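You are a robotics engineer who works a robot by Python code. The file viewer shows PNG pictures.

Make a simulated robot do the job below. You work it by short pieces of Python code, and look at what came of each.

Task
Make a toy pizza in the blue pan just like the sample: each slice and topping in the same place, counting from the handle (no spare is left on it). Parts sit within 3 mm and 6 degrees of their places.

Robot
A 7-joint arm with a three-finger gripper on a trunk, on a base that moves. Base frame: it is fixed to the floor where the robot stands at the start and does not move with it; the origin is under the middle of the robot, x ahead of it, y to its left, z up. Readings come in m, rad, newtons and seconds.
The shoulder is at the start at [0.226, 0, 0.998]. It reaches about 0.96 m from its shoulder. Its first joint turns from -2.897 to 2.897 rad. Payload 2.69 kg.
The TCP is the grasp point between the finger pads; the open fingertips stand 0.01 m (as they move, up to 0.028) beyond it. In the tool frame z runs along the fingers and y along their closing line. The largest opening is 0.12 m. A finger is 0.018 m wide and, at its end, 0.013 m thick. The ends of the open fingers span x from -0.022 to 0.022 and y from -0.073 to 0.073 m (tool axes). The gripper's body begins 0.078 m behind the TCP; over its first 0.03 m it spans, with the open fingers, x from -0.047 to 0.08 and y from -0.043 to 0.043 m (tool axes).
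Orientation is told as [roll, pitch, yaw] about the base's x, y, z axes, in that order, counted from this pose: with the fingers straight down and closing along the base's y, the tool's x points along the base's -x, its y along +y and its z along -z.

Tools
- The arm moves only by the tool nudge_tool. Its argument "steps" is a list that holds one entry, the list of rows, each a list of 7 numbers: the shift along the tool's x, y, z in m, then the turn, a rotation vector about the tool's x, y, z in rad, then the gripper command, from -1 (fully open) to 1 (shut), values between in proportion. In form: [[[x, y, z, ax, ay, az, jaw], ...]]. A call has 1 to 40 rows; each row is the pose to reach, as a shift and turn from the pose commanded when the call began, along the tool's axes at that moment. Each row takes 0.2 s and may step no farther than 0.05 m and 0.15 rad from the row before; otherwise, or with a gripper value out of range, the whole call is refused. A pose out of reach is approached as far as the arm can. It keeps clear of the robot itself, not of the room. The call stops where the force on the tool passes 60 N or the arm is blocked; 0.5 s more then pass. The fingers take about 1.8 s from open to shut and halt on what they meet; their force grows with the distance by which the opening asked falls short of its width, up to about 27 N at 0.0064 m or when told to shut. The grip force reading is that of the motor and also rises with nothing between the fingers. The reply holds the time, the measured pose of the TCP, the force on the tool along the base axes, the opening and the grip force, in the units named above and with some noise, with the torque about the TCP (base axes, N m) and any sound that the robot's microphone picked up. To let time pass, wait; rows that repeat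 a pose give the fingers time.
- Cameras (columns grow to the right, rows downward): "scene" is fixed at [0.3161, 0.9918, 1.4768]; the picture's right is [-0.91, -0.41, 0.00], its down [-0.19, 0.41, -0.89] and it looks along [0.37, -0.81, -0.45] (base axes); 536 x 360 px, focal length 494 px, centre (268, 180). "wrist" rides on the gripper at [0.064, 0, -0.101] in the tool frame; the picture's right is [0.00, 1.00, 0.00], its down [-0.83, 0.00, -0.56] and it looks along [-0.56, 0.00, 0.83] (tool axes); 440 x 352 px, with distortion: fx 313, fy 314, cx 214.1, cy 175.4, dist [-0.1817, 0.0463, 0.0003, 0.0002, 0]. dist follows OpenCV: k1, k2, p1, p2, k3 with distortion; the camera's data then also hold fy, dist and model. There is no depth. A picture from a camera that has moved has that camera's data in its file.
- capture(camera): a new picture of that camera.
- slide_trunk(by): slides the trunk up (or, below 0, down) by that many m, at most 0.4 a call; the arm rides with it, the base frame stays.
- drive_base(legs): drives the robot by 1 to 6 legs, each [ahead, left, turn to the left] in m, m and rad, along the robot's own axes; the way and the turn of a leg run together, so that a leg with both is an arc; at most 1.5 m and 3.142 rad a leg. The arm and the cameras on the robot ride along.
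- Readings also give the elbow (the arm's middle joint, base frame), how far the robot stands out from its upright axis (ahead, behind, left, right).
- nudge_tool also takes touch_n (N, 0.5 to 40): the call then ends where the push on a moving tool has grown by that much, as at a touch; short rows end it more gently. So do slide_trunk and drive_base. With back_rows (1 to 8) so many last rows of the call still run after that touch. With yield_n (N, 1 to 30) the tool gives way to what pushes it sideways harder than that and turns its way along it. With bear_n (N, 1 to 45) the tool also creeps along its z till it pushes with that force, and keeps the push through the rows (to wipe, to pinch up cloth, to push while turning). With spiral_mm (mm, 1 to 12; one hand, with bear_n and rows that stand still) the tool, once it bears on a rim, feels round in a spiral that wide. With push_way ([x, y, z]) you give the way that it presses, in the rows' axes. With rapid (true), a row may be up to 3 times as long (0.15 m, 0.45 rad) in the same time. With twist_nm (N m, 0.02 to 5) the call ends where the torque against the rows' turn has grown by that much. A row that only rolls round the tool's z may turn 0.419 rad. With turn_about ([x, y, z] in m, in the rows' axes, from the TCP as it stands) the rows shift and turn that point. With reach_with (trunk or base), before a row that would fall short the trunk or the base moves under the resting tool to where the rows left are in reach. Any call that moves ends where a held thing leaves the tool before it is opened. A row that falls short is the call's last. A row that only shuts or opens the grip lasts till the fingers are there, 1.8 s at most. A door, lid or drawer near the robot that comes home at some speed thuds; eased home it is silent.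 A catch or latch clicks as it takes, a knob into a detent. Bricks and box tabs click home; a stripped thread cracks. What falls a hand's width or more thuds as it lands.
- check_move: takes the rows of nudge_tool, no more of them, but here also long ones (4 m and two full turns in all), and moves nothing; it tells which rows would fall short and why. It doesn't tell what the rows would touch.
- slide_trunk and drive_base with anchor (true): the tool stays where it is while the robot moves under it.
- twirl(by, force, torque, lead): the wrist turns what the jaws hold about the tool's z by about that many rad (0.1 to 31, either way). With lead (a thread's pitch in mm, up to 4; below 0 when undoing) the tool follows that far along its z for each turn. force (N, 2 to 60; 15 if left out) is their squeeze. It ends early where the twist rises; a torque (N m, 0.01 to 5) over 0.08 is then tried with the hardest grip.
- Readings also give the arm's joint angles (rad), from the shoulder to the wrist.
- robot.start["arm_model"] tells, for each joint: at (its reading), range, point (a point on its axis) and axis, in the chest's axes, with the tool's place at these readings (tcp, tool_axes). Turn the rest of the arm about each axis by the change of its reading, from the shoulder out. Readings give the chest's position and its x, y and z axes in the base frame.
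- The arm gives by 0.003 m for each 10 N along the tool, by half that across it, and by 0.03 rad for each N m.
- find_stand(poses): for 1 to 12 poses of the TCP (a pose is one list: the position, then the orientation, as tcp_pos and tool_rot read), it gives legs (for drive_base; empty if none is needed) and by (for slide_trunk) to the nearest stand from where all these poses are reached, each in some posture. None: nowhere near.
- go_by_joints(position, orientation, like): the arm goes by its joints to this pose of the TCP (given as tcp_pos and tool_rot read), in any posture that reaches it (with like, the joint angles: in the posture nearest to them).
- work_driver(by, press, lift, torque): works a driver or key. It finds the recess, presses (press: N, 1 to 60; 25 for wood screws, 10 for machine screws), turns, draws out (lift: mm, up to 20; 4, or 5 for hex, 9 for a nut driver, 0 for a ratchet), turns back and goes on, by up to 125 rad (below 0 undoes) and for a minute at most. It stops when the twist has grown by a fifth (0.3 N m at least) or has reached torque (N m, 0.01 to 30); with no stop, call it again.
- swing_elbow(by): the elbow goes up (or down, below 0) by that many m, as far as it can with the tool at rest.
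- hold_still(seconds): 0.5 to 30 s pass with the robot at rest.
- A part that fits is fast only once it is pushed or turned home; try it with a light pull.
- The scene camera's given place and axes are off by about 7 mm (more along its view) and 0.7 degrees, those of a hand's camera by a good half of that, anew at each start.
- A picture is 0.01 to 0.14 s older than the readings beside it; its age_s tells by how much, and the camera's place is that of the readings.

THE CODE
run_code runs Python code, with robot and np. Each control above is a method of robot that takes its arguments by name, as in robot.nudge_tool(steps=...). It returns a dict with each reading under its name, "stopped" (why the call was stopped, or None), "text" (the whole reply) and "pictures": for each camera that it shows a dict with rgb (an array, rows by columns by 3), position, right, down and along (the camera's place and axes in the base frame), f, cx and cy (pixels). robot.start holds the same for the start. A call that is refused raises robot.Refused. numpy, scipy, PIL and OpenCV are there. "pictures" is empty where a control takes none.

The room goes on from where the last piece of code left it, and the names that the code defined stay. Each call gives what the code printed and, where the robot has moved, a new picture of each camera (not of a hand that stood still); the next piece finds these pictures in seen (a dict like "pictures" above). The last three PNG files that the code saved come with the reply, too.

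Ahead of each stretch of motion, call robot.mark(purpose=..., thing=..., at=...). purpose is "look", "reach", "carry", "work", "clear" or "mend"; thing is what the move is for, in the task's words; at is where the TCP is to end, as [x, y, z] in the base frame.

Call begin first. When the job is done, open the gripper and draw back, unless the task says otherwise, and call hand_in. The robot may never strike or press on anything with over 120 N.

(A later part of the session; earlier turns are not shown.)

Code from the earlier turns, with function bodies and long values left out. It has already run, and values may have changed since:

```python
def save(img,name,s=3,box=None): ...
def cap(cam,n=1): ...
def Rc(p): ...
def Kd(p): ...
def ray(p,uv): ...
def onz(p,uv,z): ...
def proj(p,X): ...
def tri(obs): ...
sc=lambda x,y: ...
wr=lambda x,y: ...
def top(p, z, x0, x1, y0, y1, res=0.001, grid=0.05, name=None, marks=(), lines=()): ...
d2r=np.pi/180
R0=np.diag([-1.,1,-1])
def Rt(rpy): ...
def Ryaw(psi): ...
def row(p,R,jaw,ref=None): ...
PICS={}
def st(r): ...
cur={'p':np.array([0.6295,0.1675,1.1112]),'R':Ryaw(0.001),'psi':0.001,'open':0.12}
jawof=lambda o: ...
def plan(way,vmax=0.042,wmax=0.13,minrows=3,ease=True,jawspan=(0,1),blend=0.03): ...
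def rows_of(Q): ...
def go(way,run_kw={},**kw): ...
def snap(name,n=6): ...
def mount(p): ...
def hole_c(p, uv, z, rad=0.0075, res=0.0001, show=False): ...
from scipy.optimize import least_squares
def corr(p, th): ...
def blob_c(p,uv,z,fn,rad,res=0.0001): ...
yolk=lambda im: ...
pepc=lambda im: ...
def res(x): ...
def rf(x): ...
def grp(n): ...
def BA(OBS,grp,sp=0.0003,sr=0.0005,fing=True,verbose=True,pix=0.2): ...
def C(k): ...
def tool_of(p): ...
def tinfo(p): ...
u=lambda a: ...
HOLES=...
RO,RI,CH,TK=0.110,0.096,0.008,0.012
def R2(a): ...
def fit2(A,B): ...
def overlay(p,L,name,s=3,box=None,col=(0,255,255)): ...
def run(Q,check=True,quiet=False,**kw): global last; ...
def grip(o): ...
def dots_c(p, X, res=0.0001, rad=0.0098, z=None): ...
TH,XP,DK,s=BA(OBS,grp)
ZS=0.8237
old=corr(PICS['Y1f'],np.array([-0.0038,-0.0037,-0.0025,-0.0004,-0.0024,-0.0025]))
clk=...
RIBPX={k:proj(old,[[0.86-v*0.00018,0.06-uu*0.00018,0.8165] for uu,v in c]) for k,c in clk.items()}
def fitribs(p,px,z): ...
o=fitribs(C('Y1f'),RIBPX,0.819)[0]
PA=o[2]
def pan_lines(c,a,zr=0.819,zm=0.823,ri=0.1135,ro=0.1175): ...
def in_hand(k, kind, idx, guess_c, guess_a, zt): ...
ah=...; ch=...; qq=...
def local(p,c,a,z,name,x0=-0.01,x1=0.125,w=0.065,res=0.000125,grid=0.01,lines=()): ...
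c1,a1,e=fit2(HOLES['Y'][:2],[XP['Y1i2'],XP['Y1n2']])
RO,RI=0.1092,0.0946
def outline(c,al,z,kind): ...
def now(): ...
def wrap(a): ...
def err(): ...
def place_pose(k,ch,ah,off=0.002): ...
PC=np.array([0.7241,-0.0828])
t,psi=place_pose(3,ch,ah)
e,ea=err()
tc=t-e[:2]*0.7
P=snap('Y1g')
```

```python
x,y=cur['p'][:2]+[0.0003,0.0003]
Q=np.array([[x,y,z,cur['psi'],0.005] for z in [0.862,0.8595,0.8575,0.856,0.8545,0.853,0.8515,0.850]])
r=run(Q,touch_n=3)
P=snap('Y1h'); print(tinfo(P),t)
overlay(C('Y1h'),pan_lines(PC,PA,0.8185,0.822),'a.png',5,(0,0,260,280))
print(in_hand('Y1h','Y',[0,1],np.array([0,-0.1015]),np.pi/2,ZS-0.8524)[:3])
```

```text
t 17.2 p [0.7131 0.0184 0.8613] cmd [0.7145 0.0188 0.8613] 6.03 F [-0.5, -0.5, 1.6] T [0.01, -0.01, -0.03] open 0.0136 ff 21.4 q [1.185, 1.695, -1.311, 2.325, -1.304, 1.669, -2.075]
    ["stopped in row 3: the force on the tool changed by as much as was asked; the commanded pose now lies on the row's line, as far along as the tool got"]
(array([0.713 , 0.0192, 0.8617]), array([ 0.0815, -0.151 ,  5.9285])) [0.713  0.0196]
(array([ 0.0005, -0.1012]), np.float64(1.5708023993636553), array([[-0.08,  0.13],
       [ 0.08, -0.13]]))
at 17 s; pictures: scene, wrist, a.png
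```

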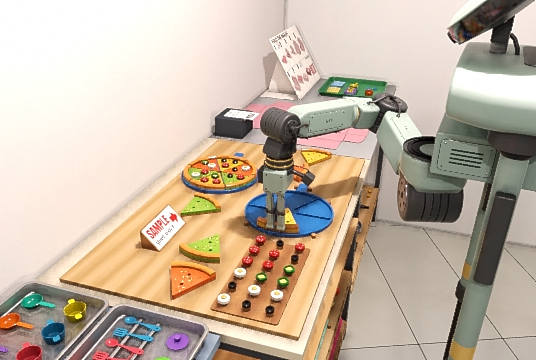

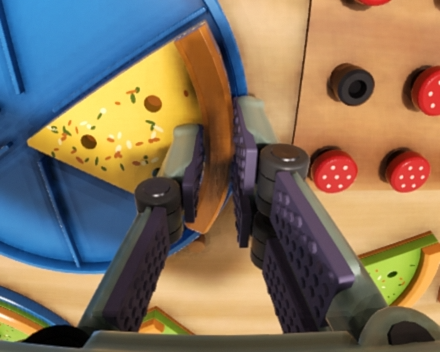

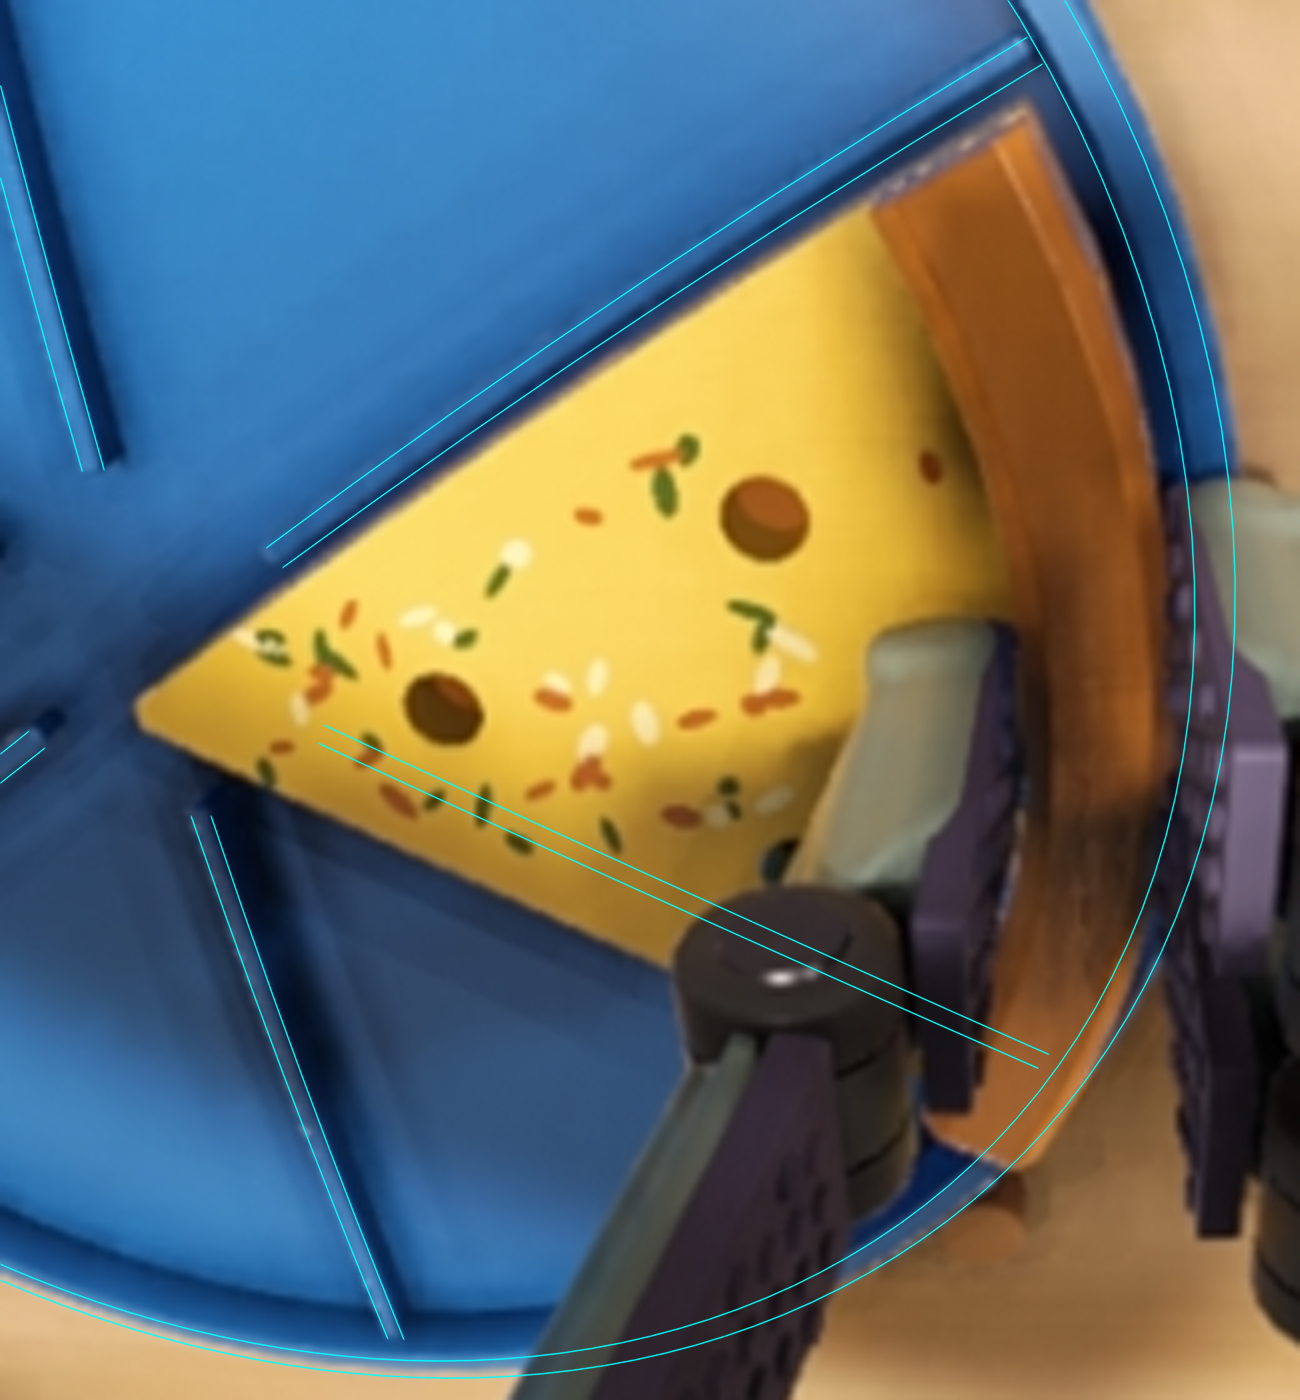

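```python
p=C('Y1h'); t,R=tool_of(PICS['Y1h']); print(t)
top(p,0.8215,0.655,0.765,-0.10,0.04,0.0001,grid=0.01,name='a.png')
save(PICS['Y1h']['rgb'],'b.png',14,(150,0,240,75))
save(PICS['Y1h']['rgb'],'c.png',14,(0,80,90,180))
```

```text
[0.713  0.0192 0.8617]
at 17 s; pictures: a.png, b.png, c.png
```

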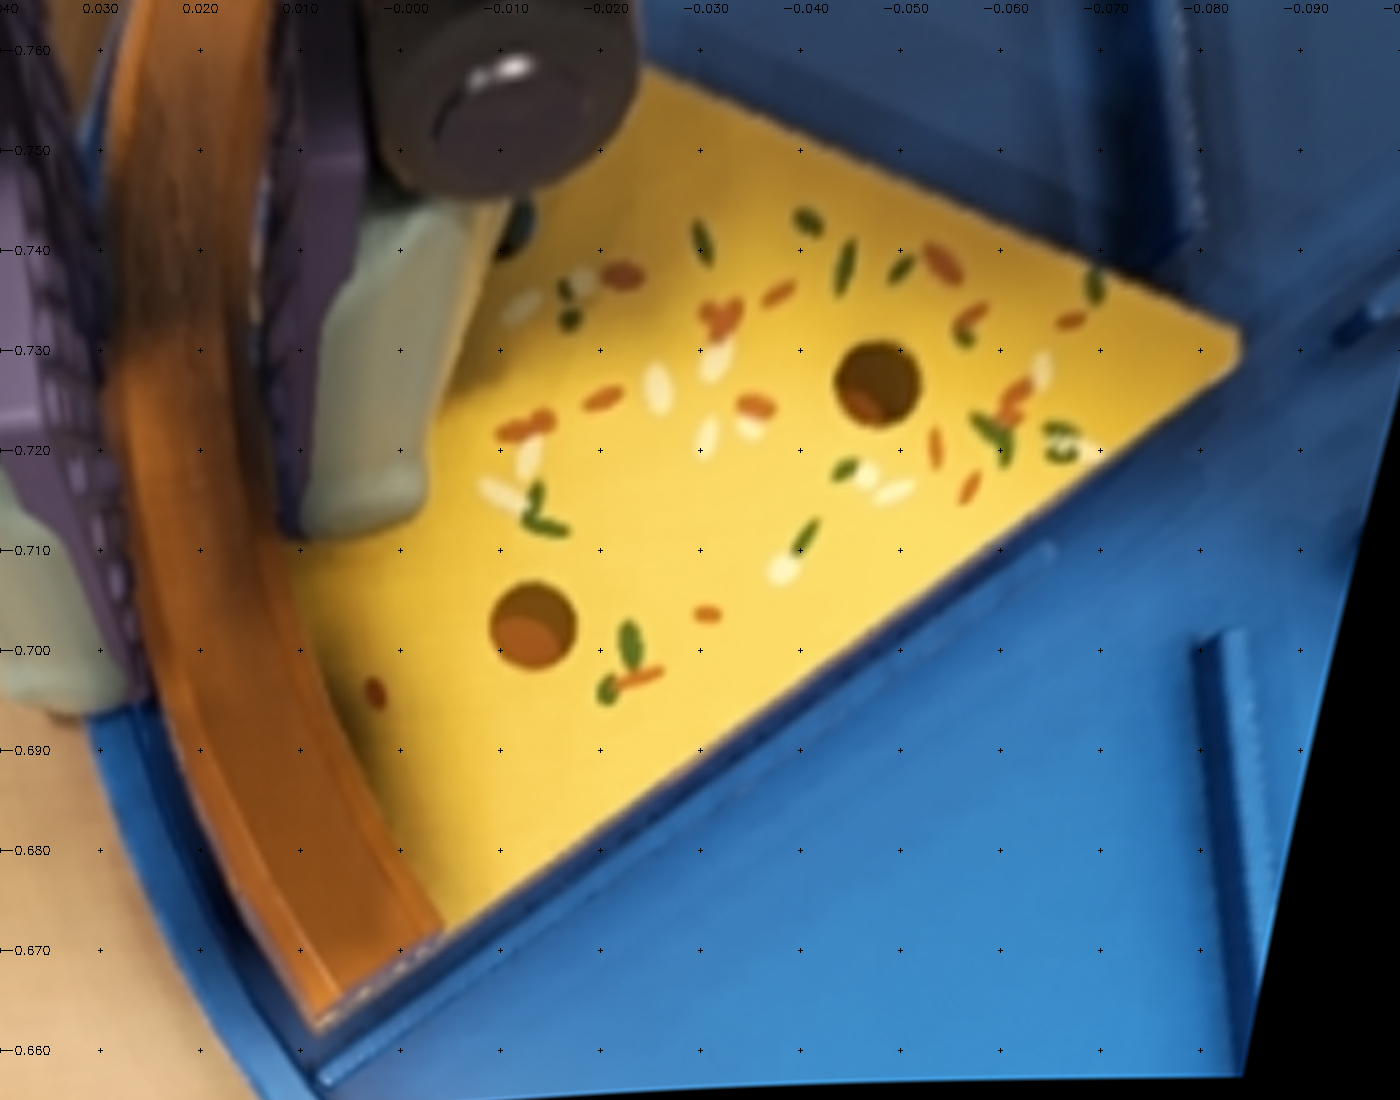

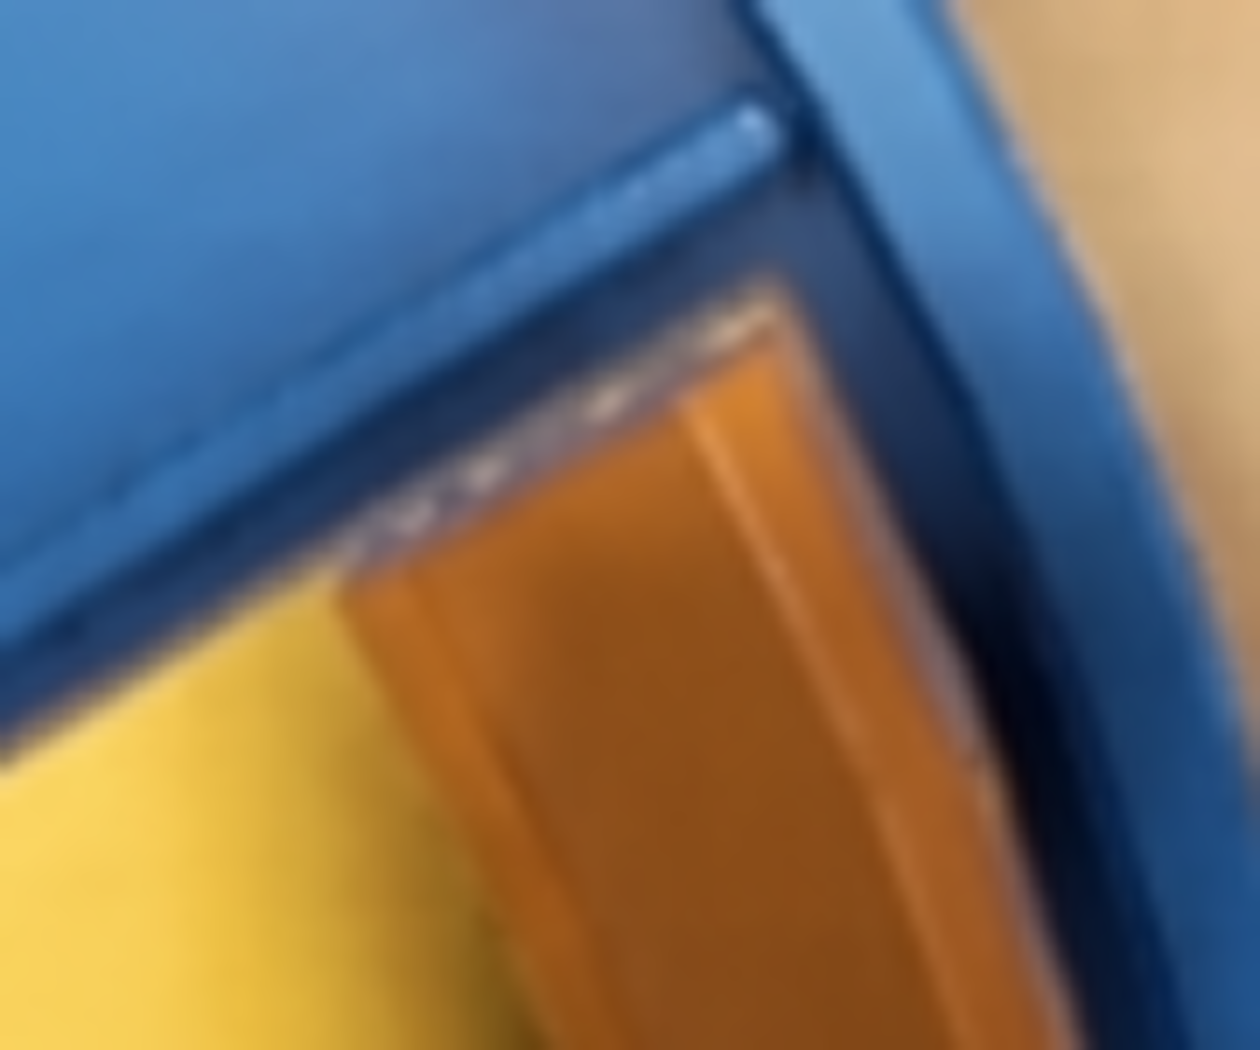

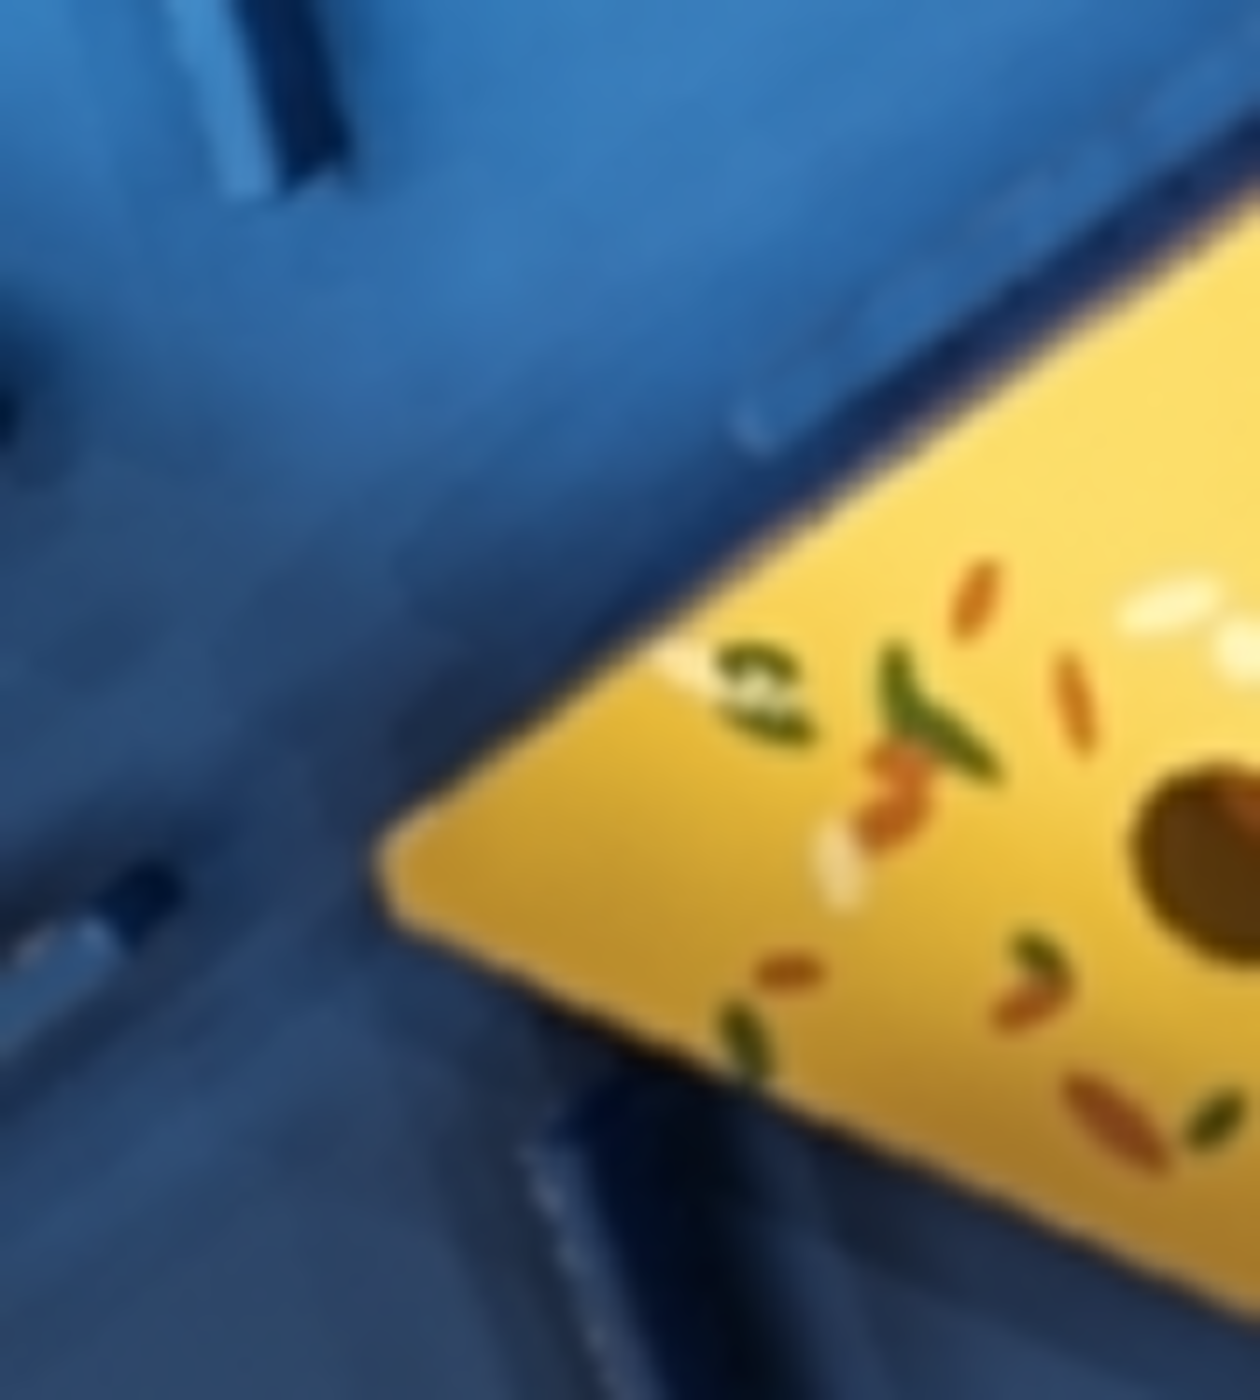

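```python
ZR=0.8215; ZM=0.8255; PC=np.array([0.7225,-0.0812])
def pan_lines(c,a,zr=ZR,zm=ZM,ri=0.1115,ro=0.1155):
    L=[np.array([np.r_[c+r*u(a+np.pi/6+k*np.pi/3)+s*0.0011*u(a+np.pi/6+k*np.pi/3+np.pi/2),zr] for r in np.linspace(0.020,0.111,8)]) for k in range(6) for s in(-1,1)]
    L+=[np.array([np.r_[c+r*u(t),zm] for t in np.linspace(0,2*np.pi,145)]) for r in(ri,ro)]
    return L
x,y=cur['p'][:2]+[-0.0015,0.0007]
Q=np.array([[x,y,z,cur['psi'],0.005] for z in [0.862,0.861,0.8595,0.858,0.8568,0.8556,0.8544,0.8532,0.852]])
r=run(Q,touch_n=3)
P=snap('Y1i'); print(tinfo(P))
overlay(C('Y1i'),pan_lines(PC,PA),'a.png',5,(0,0,260,280))
print(in_hand('Y1i','Y',[0,1],np.array([0,-0.1015]),np.pi/2,ZS-0.8524)[:3])
```

```text
t 19.5 p [0.7115 0.0198 0.8568] cmd [0.713  0.0195 0.8568] 6.03 F [0.6, -0.3, 0.9] T [0.01, 0.05, -0.02] open 0.0136 ff 21.5 q [1.185, 1.689, -1.325, 2.334, -1.314, 1.663, -2.07]
    ["stopped in row 9: the force on the tool changed by as much as was asked; the commanded pose now lies on the row's line, as far along as the tool got"]
(array([0.7122, 0.0202, 0.8558]), array([ 0.0769, -0.06  ,  5.8841]))
(array([ 0.0005, -0.1012]), np.float64(1.5706877569322206), array([[-0.07,  0.13],
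       [ 0.07, -0.13]]))
at 19 s; pictures: scene, wrist, a.png
```

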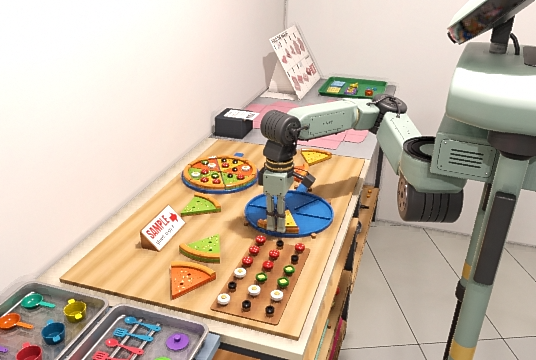

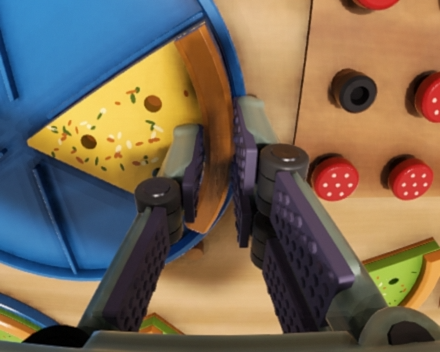

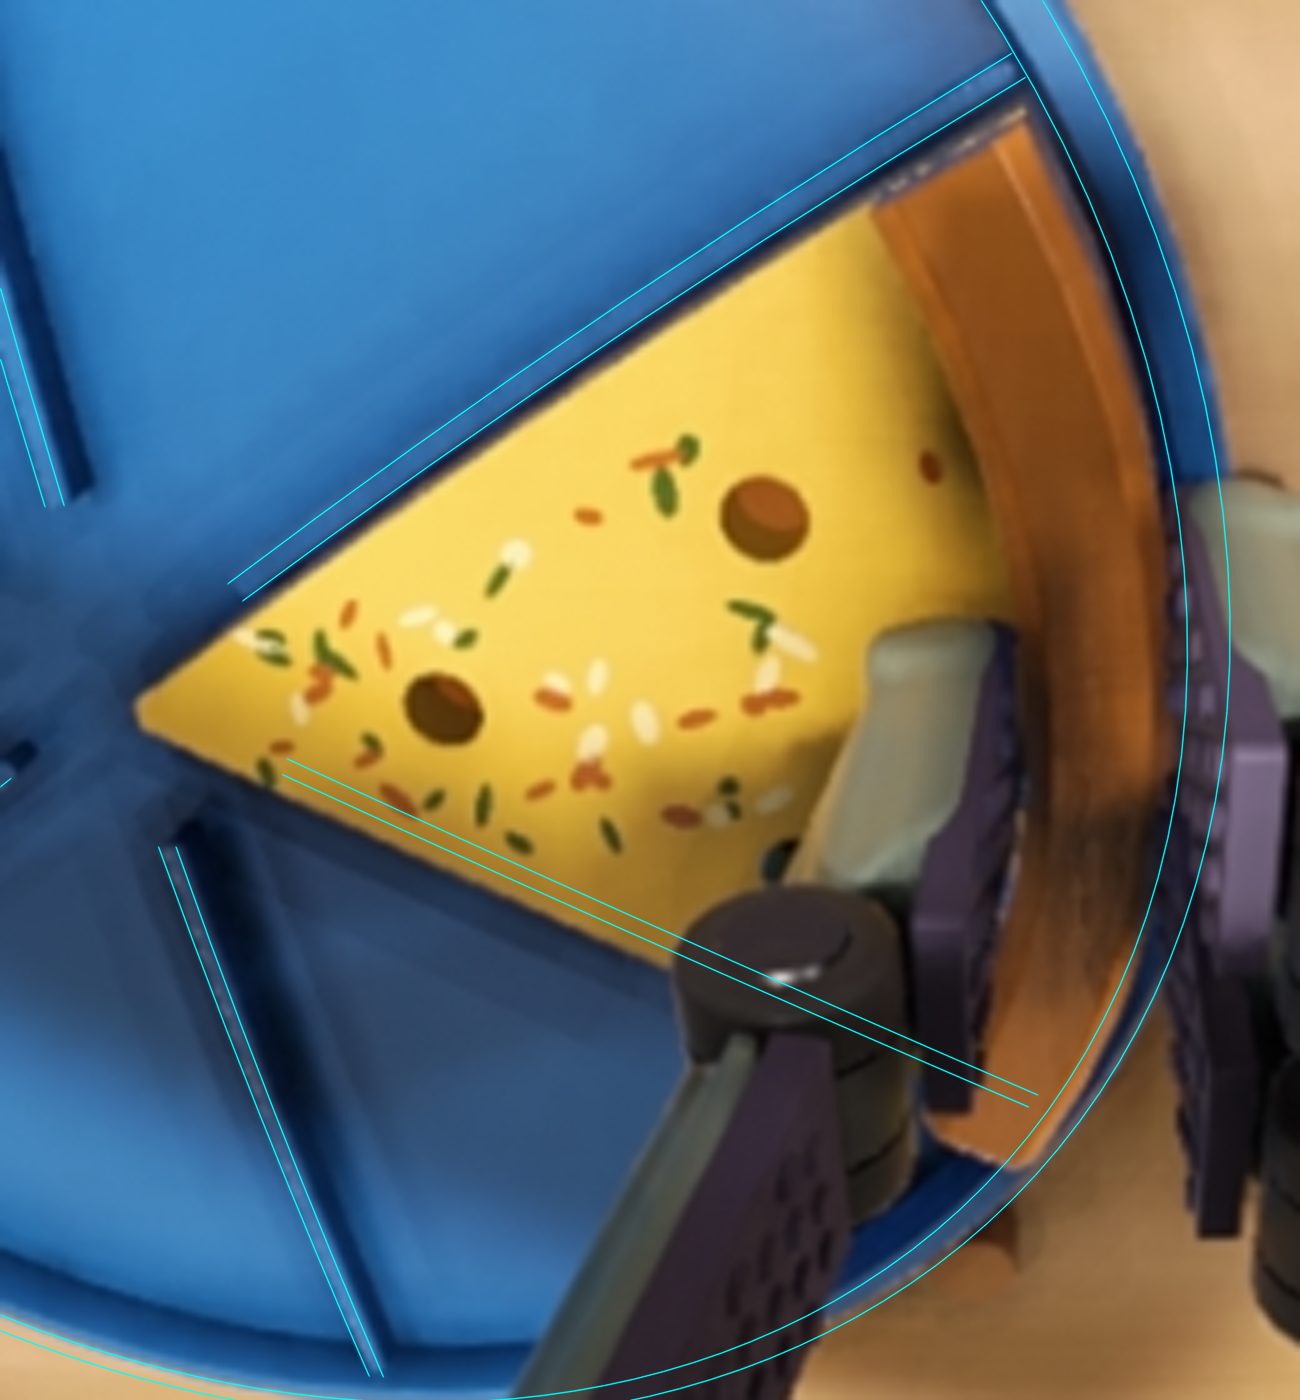

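```python
HOLES['G']=np.array([[0.046,0],[0.0738,0.0168]]); HOLES['O']=np.array([[0.0386,0],[0.0726,0]])
cG,aG,e=fit2(HOLES['G'],[XP['G1i'],XP['G1o']]); print(cG,aG/d2r,e)
RG=0.1015
p0=cur['p'].copy()
robot.mark(purpose='clear',thing='yellow slice',at=[p0[0],p0[1],0.885])
r=grip(0.032)
g=cG+RG*u(aG); psi=aG-np.pi/2
robot.mark(purpose='reach',thing='green slice',at=[g[0],g[1],0.853])
r=go([([p0[0],p0[1],0.895],cur['psi'],0.032),([g[0]-0.008,g[1]-0.01,0.897],psi,0.032),([g[0],g[1],0.874],psi,0.032)],vmax=0.036,blend=0.02)
P=snap('G1a'); print(tinfo(P))
overlay(C('G1a'),outline(cG,aG,ZS,'G'),'a.png',3)
local(C('G1a'),cG,aG,ZS,'b.png');
```

```text
[0.8338 0.0933] 90.0951948373919 [[-0.01  0.01]
 [ 0.01 -0.01]]
t 20.2 p [0.7115 0.0198 0.8569] cmd [0.713  0.0195 0.8568] 6.03 F [0.2, -0.1, 1.2] T [0.02, 0.02, 0.01] open 0.0326 ff 0.0 q [1.185, 1.689, -1.323, 2.332, -1.314, 1.663, -2.07]
    ['mean force: [-0.15, -0.13, 0.52]']
t 22.6 p [0.8337 0.1952 0.8737] cmd [0.8336 0.1948 0.874 ] 0.1 F [-0.7, -0.4, -0.6] T [0.01, 0.01, 0.0] open 0.0326 ff 0.1 q [0.562, 1.794, -1.459, 1.806, -1.328, 1.625, -1.88]
(array([0.8335, 0.194 , 0.873 ]), array([-0.0862, -0.0144,  0.11  ]))
at 23 s; pictures: scene, wrist, a.png, b.png
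```

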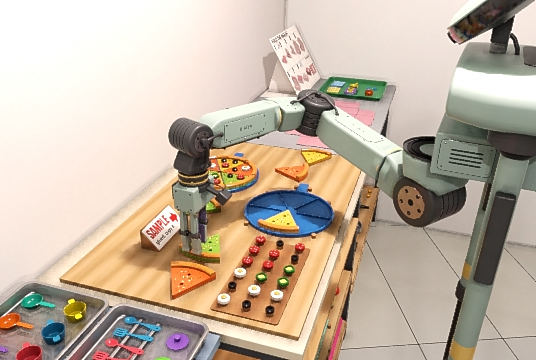

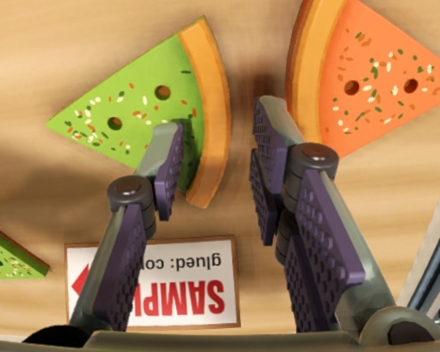

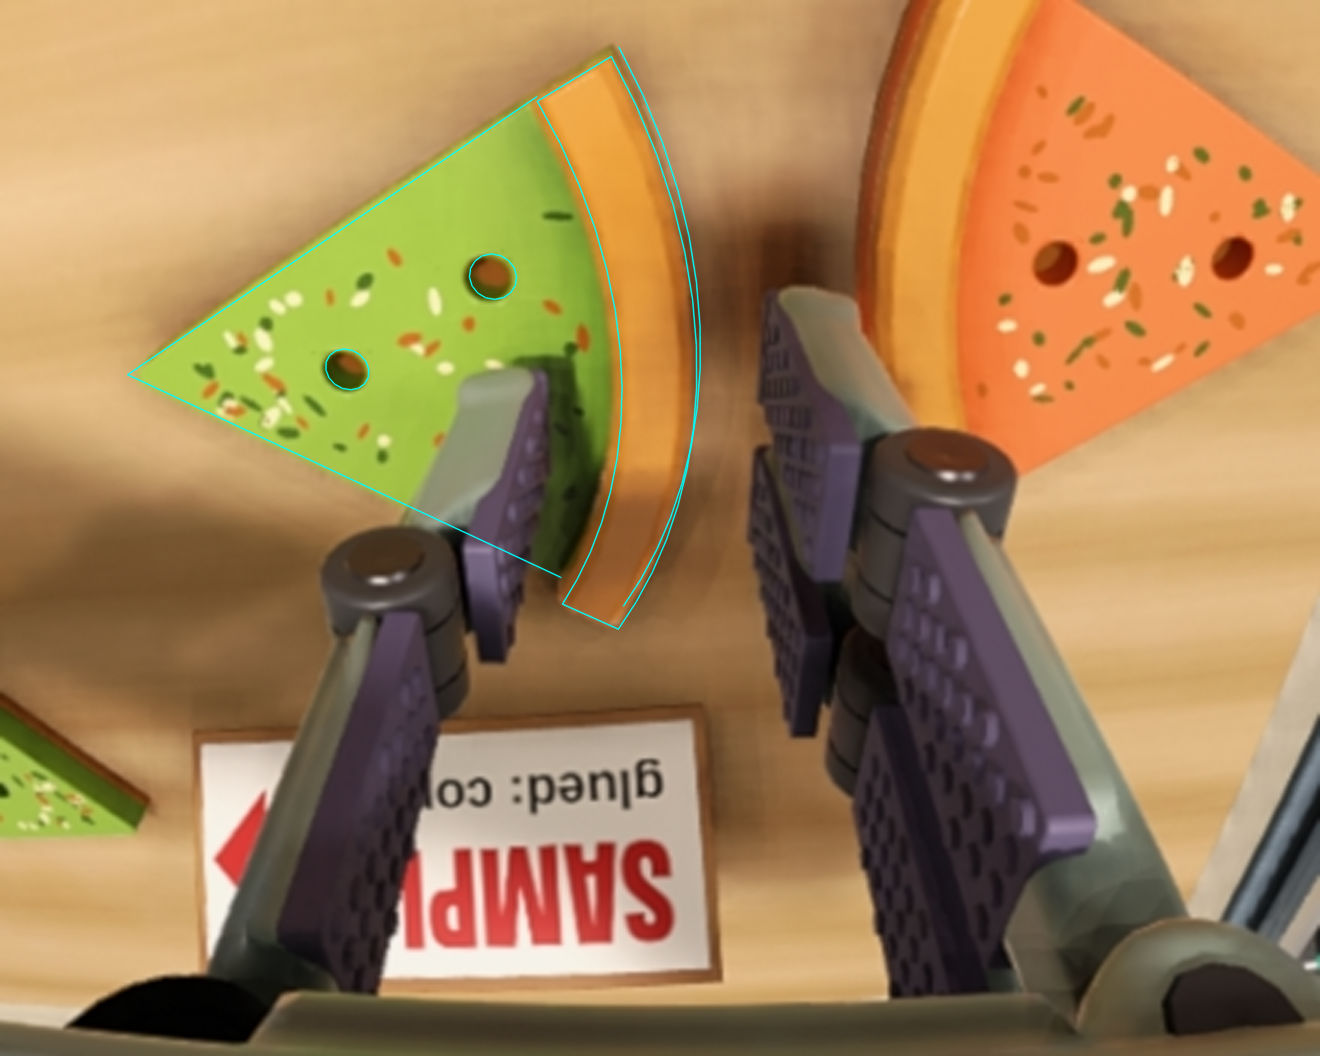

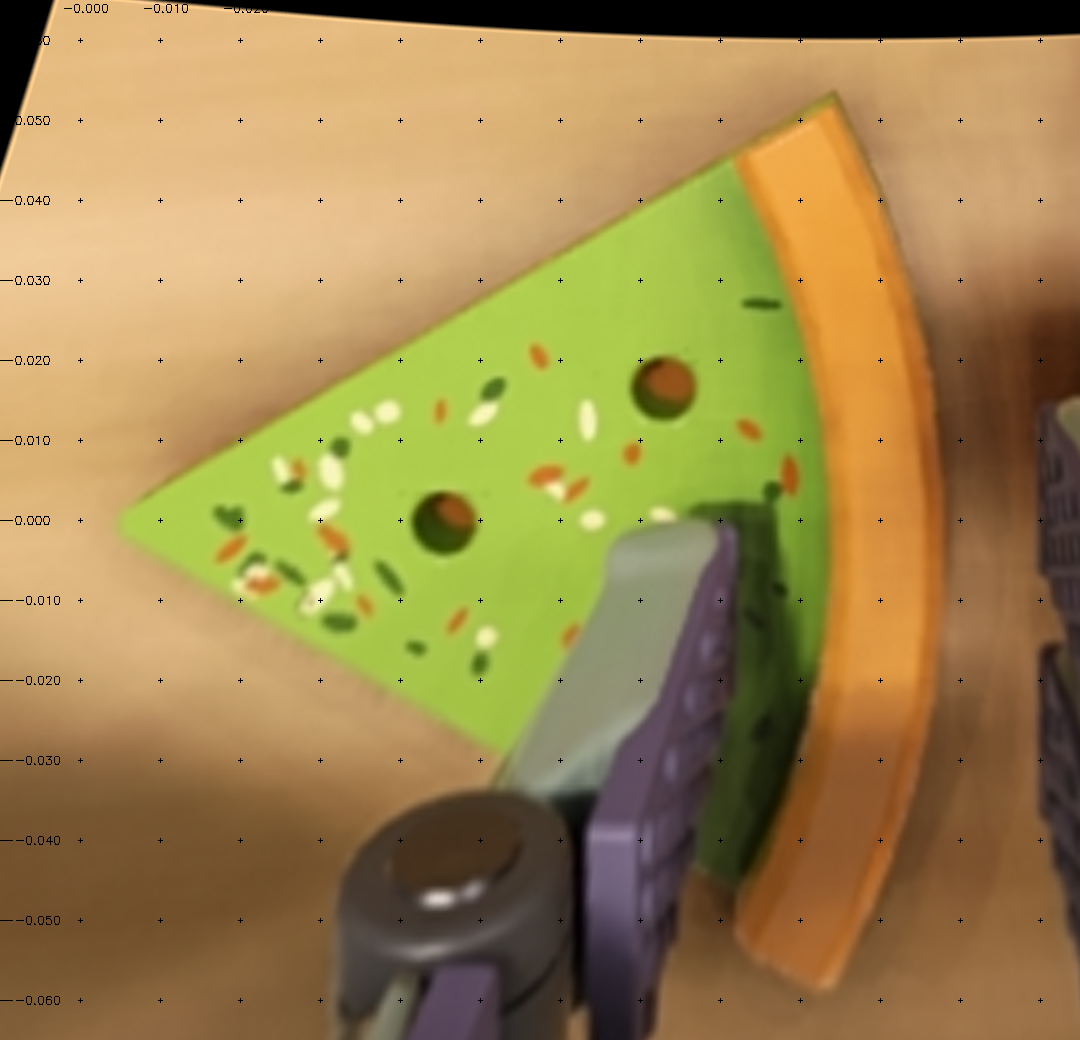

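```python
ZG=0.8527
def pose_est(k):
    # mean of the TCP reading and the camera's own reading
    p=PICS[k]; t,R=tool_of(p); return 0.5*(t+p['tcp'])
def check_slice(k,kind,c,a,z=None,idx=(0,1)):
    z=ZS if z is None else z; p=C(k)
    o=[hole_c(p,proj(p,np.r_[c+R2(a)@HOLES[kind][i],z])[0],z) for i in idx]
    c2,a2,e=fit2(HOLES[kind][list(idx)],[x[0] for x in o]); mid=lambda c,a:c+0.055*u(a)
    d=np.linalg.norm(mid(c2,a2)-mid(c,a)); print('slice',c2,round(a2/d2r,2),'moved mm',round(d*1e3,2),'deg',round(wrap(a2-a)/d2r,2),'dia',[round(x[2]*1e3,1) for x in o],'res',e.ravel())
    ok=d<0.002 and abs(wrap(a2-a))<2.5*d2r and all(0.007<x[2]<0.0095 for x in o)
    return ok,c2,a2
r=go([([g[0],g[1]-0.0003,ZG],psi,0.032)],vmax=0.012)
P=snap('G1b'); ok,c2,a2=check_slice('G1b','G',cG,aG)
if ok:
    r=grip(0.005); P=snap('G1c'); zt=ZS-0.5*(pose_est('G1b')[2]+pose_est('G1c')[2])
    ch,ah,e,qq=in_hand('G1c','G',[0,1],np.array([0,-0.101]),np.pi/2,zt); print(zt,ch,ah/d2r,e)
    overlay(qq,outline(ch,ah,zt,'G'),'a.png',5,(0,0,260,260))
```

```text
t 23.7 p [0.8324 0.195  0.8523] cmd [0.8336 0.1945 0.8527] 0.1 F [-0.2, 0.2, -0.4] T [-0.02, 0.02, 0.03] open 0.0326 ff 0.0 q [0.564, 1.768, -1.492, 1.824, -1.361, 1.595, -1.873]
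slice [0.834  0.0934] 90.26 moved mm 0.12 deg 0.16 dia [np.float64(7.9), np.float64(8.5)] res [ 0.08 -0.13 -0.08  0.13]
t 24.7 p [0.8324 0.195  0.8523] cmd [0.8336 0.1945 0.8527] 0.1 F [-0.6, -0.3, 0.6] T [0.01, 0.01, 0.02] open 0.0141 ff 23.6 q [0.564, 1.768, -1.492, 1.824, -1.361, 1.595, -1.873]
    ['mean force: [-0.25, -0.08, 0.0]']
-0.028235889232071987 [ 0.0003 -0.1004] 89.91616647205785 [[ 0.05 -0.09]
 [-0.05  0.09]]
at 25 s; pictures: scene, wrist, a.png
```

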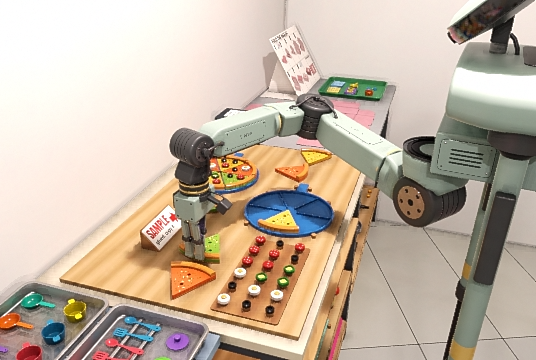

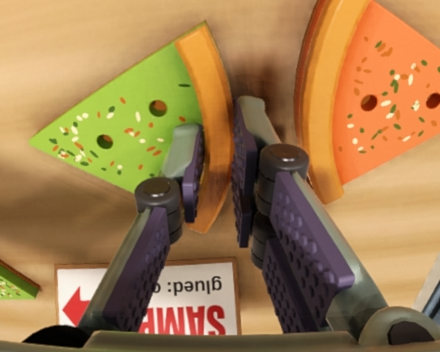

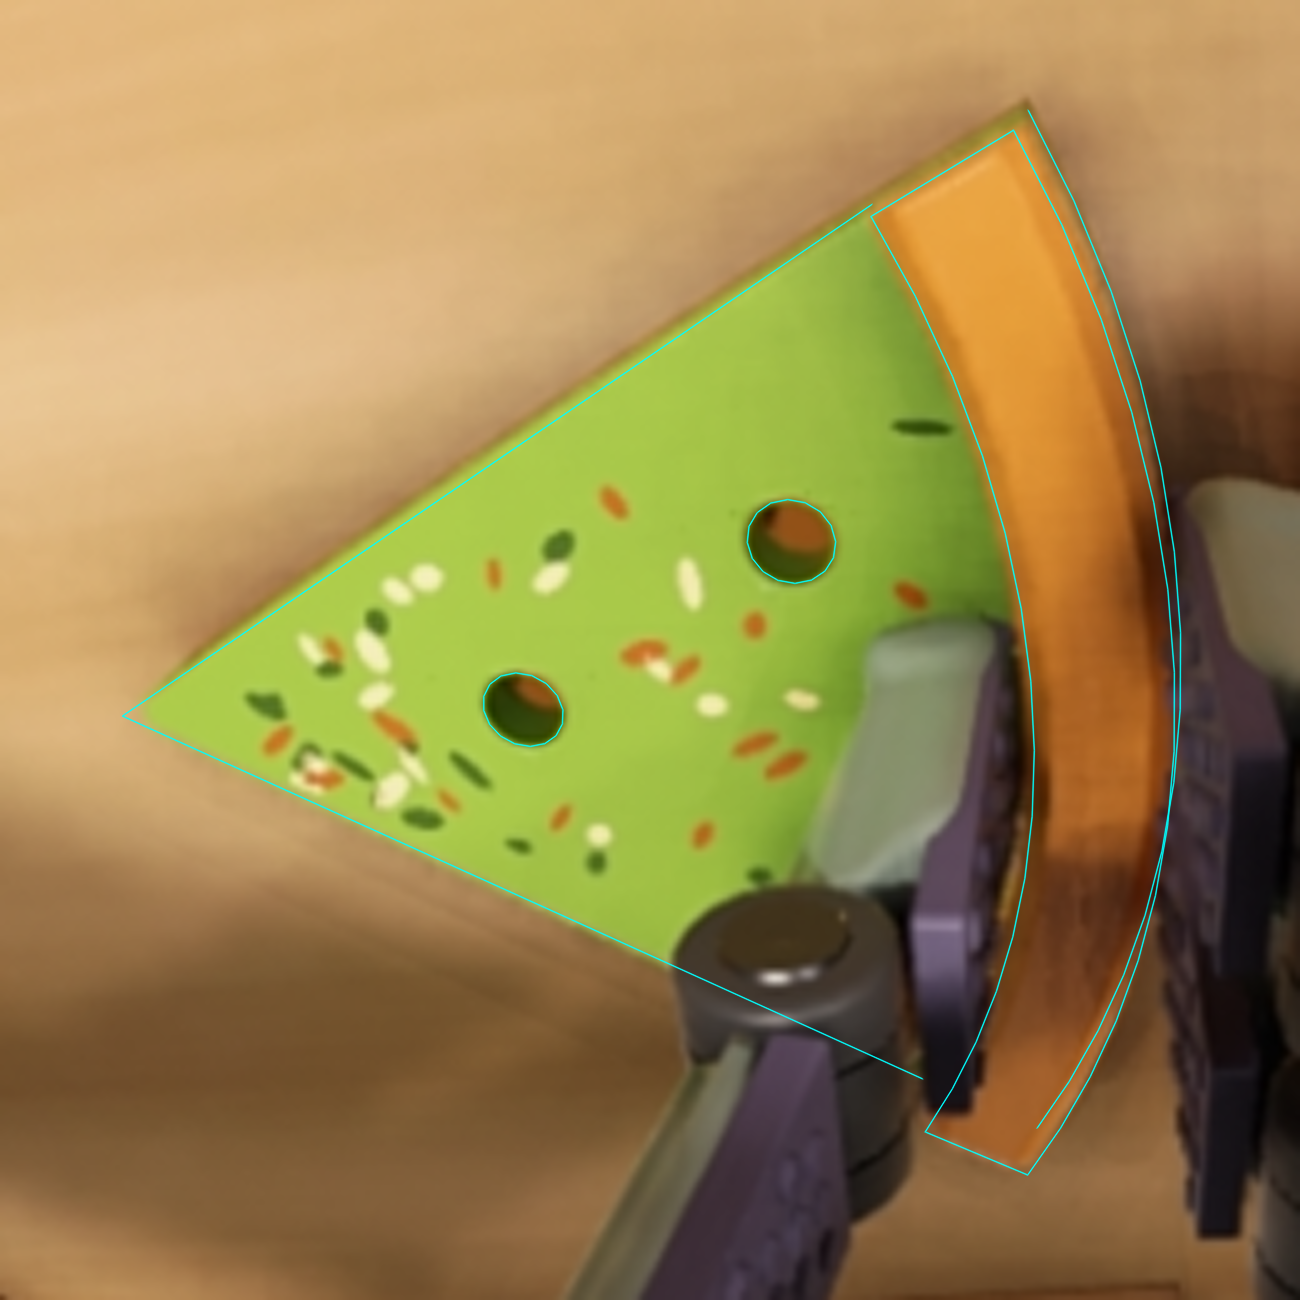

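```python
from scipy.ndimage import map_coordinates as mc, gaussian_filter1d as gf
def samp(p,X):
    uv=proj(p,X.reshape(-1,3)); h,w=p['rgb'].shape[:2]
    c=(X.reshape(-1,3)-p['position'])@Rc(p)
    ok=(uv[:,0]>1)&(uv[:,0]<w-2)&(uv[:,1]>1)&(uv[:,1]<h-2)&(np.hypot(c[:,0],c[:,1])<1.2*c[:,2])
    v=np.stack([mc(p['rgb'][...,i].astype(float),[uv[:,1],uv[:,0]],order=3,mode='nearest') for i in range(3)],1)
    return v.reshape(X.shape[:-1]+(3,)),ok.reshape(X.shape[:-1])
def fit_pan(p,c,a,verbose=True,z=None):
    z=z or ZR; off=np.arange(-0.004,0.00401,0.00005); M=[]
    for k in range(6):
        d=u(a+np.pi/6+k*np.pi/3); n=np.array([-d[1],d[0]])
        for r0,r1 in((0.023,0.044),(0.044,0.065),(0.065,0.086),(0.086,0.107)):
            rs=np.linspace(r0,r1,30); X=np.zeros((30,len(off),3)); X[...,:2]=c+rs[:,None,None]*d+off[None,:,None]*n; X[...,2]=z
            v,ok=samp(p,X); blue=(v[...,2]>v[...,0]*1.35+5)&(v[...,1]>v[...,0])&ok
            good=blue[:,np.abs(off)<0.0026].all(1)
            if good.sum()<15: continue
            pr=np.log(np.maximum(v[good][...,1],3)).mean(0); g=np.gradient(gf(pr,3)); h=22
            sc=np.minimum(g[:-2*h],-g[2*h:])+0.25*(g[:-2*h]-g[2*h:]); sc[np.abs(off[h:-h])>0.0019]=-9
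            i=np.argmax(sc)
            if sc[i]>0.004: M.append((k,rs[good].mean(),off[h+i],sc[i]))
    pts=np.array([c+r*u(a+np.pi/6+k*np.pi/3)+o*u(a+np.pi/6+k*np.pi/3+np.pi/2) for k,r,o,s in M])
    ks=np.array([m[0] for m in M])
    def f(x): 
        an=x[2]+np.pi/6+ks*np.pi/3+np.pi/2
        return np.r_[((pts-x[:2])*np.c_[np.cos(an),np.sin(an)]).sum(1)/0.0002,(x[:2]-c)/0.001,(x[2]-a)/0.003]
    o=least_squares(f,np.r_[c,a],x_scale=1e-3,loss='soft_l1')
    if verbose: print('pan',o.x[:2],round(o.x[2]/d2r,2),'d mm',np.round((o.x[:2]-c)*1e3,2),[(m[0],round(m[2]*1e3,1)) for m in M],'rms',round(np.sqrt(np.mean(o.fun[:-3]**2))*.2,2))
    return o.x[:2],o.x[2]
for k in('Y1f','Y1g','Y1h','Y1i'): fit_pan(C(k),PC,PA); print('   ',np.round((tool_of(PICS[k])[0]-PICS[k]['tcp'])*1e3,1))
OFF=0.0017
t,psi=place_pose(2,ch,ah,OFF); print(t,psi/d2r)
robot.mark(purpose='carry',thing='green slice',at=[t[0],t[1],0.8565])
p0=cur['p'].copy()
r=go([([p0[0],p0[1]-0.004,0.902],cur['psi'],0.005),([t[0],t[1]+0.004,0.902],psi,0.005),([t[0]+0.0005,t[1],0.871],psi,0.005)],vmax=0.034,blend=0.018)
P=snap('G1d'); print(tinfo(P),t)
pc,pa=fit_pan(C('G1d'),PC,PA)
overlay(C('G1d'),pan_lines(pc,pa),'a.png',4,(0,0,330,300))
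```

```text
pan [ 0.7229 -0.081 ] -84.05 d mm [0.36 0.18] [(0, np.float64(0.4)), (1, np.float64(-0.1)), (1, np.float64(-0.1)), (1, np.float64(0.2)), (3, np.float64(-0.5)), (3, np.float64(-0.5)), (3, np.float64(-0.4)), (3, np.float64(-0.4)), (4, np.float64(-0.3)), (4, np.float64(-0.3))] rms 0.12
    [-0.4  1.5  1.1]
pan [ 0.7224 -0.0806] -84.1 d mm [-0.05  0.59] [(1, np.float64(0.5)), (1, np.float64(0.3)), (1, np.float64(0.4)), (1, np.float64(0.6)), (4, np.float64(-0.8))] rms 0.13
    [-0.7 -0.9 -1.3]
pan [ 0.722  -0.0813] -84.06 d mm [-0.53 -0.12] [(1, np.float64(-0.2)), (1, np.float64(-0.3)), (1, np.float64(-0.2)), (1, np.float64(-0.0)), (3, np.float64(0.5)), (3, np.float64(0.4)), (3, np.float64(0.4)), (4, np.float64(-0.1))] rms 0.09
    [-0.1  0.8  0.4]
pan [ 0.7225 -0.0809] -83.99 d mm [-0.03  0.35] [(1, np.float64(0.4)), (1, np.float64(0.3)), (1, np.float64(0.4)), (1, np.float64(0.4))] rms 0.05
    [ 0.7  0.4 -1. ]
[ 0.8049 -0.0209] -53.93665095225472
t 27.6 p [ 0.8041 -0.0205  0.8704] cmd [ 0.8054 -0.0209  0.871 ] -53.94 F [-0.8, 0.1, -0.6] T [-0.01, -0.01, 0.0] open 0.0141 ff 22.8 q [1.143, 1.829, -1.435, 2.018, -1.281, 1.576, -1.307]
(array([ 0.8049, -0.0226,  0.8704]), array([  0.1302,   0.0273, -53.8293])) [ 0.8049 -0.0209]
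pan [ 0.7227 -0.0811] -84.06 d mm [0.19 0.14] [(0, np.float64(0.2)), (0, np.float64(0.3)), (0, np.float64(0.0)), (0, np.float64(0.1))] rms 0.09
at 28 s; pictures: scene, wrist, a.png
```

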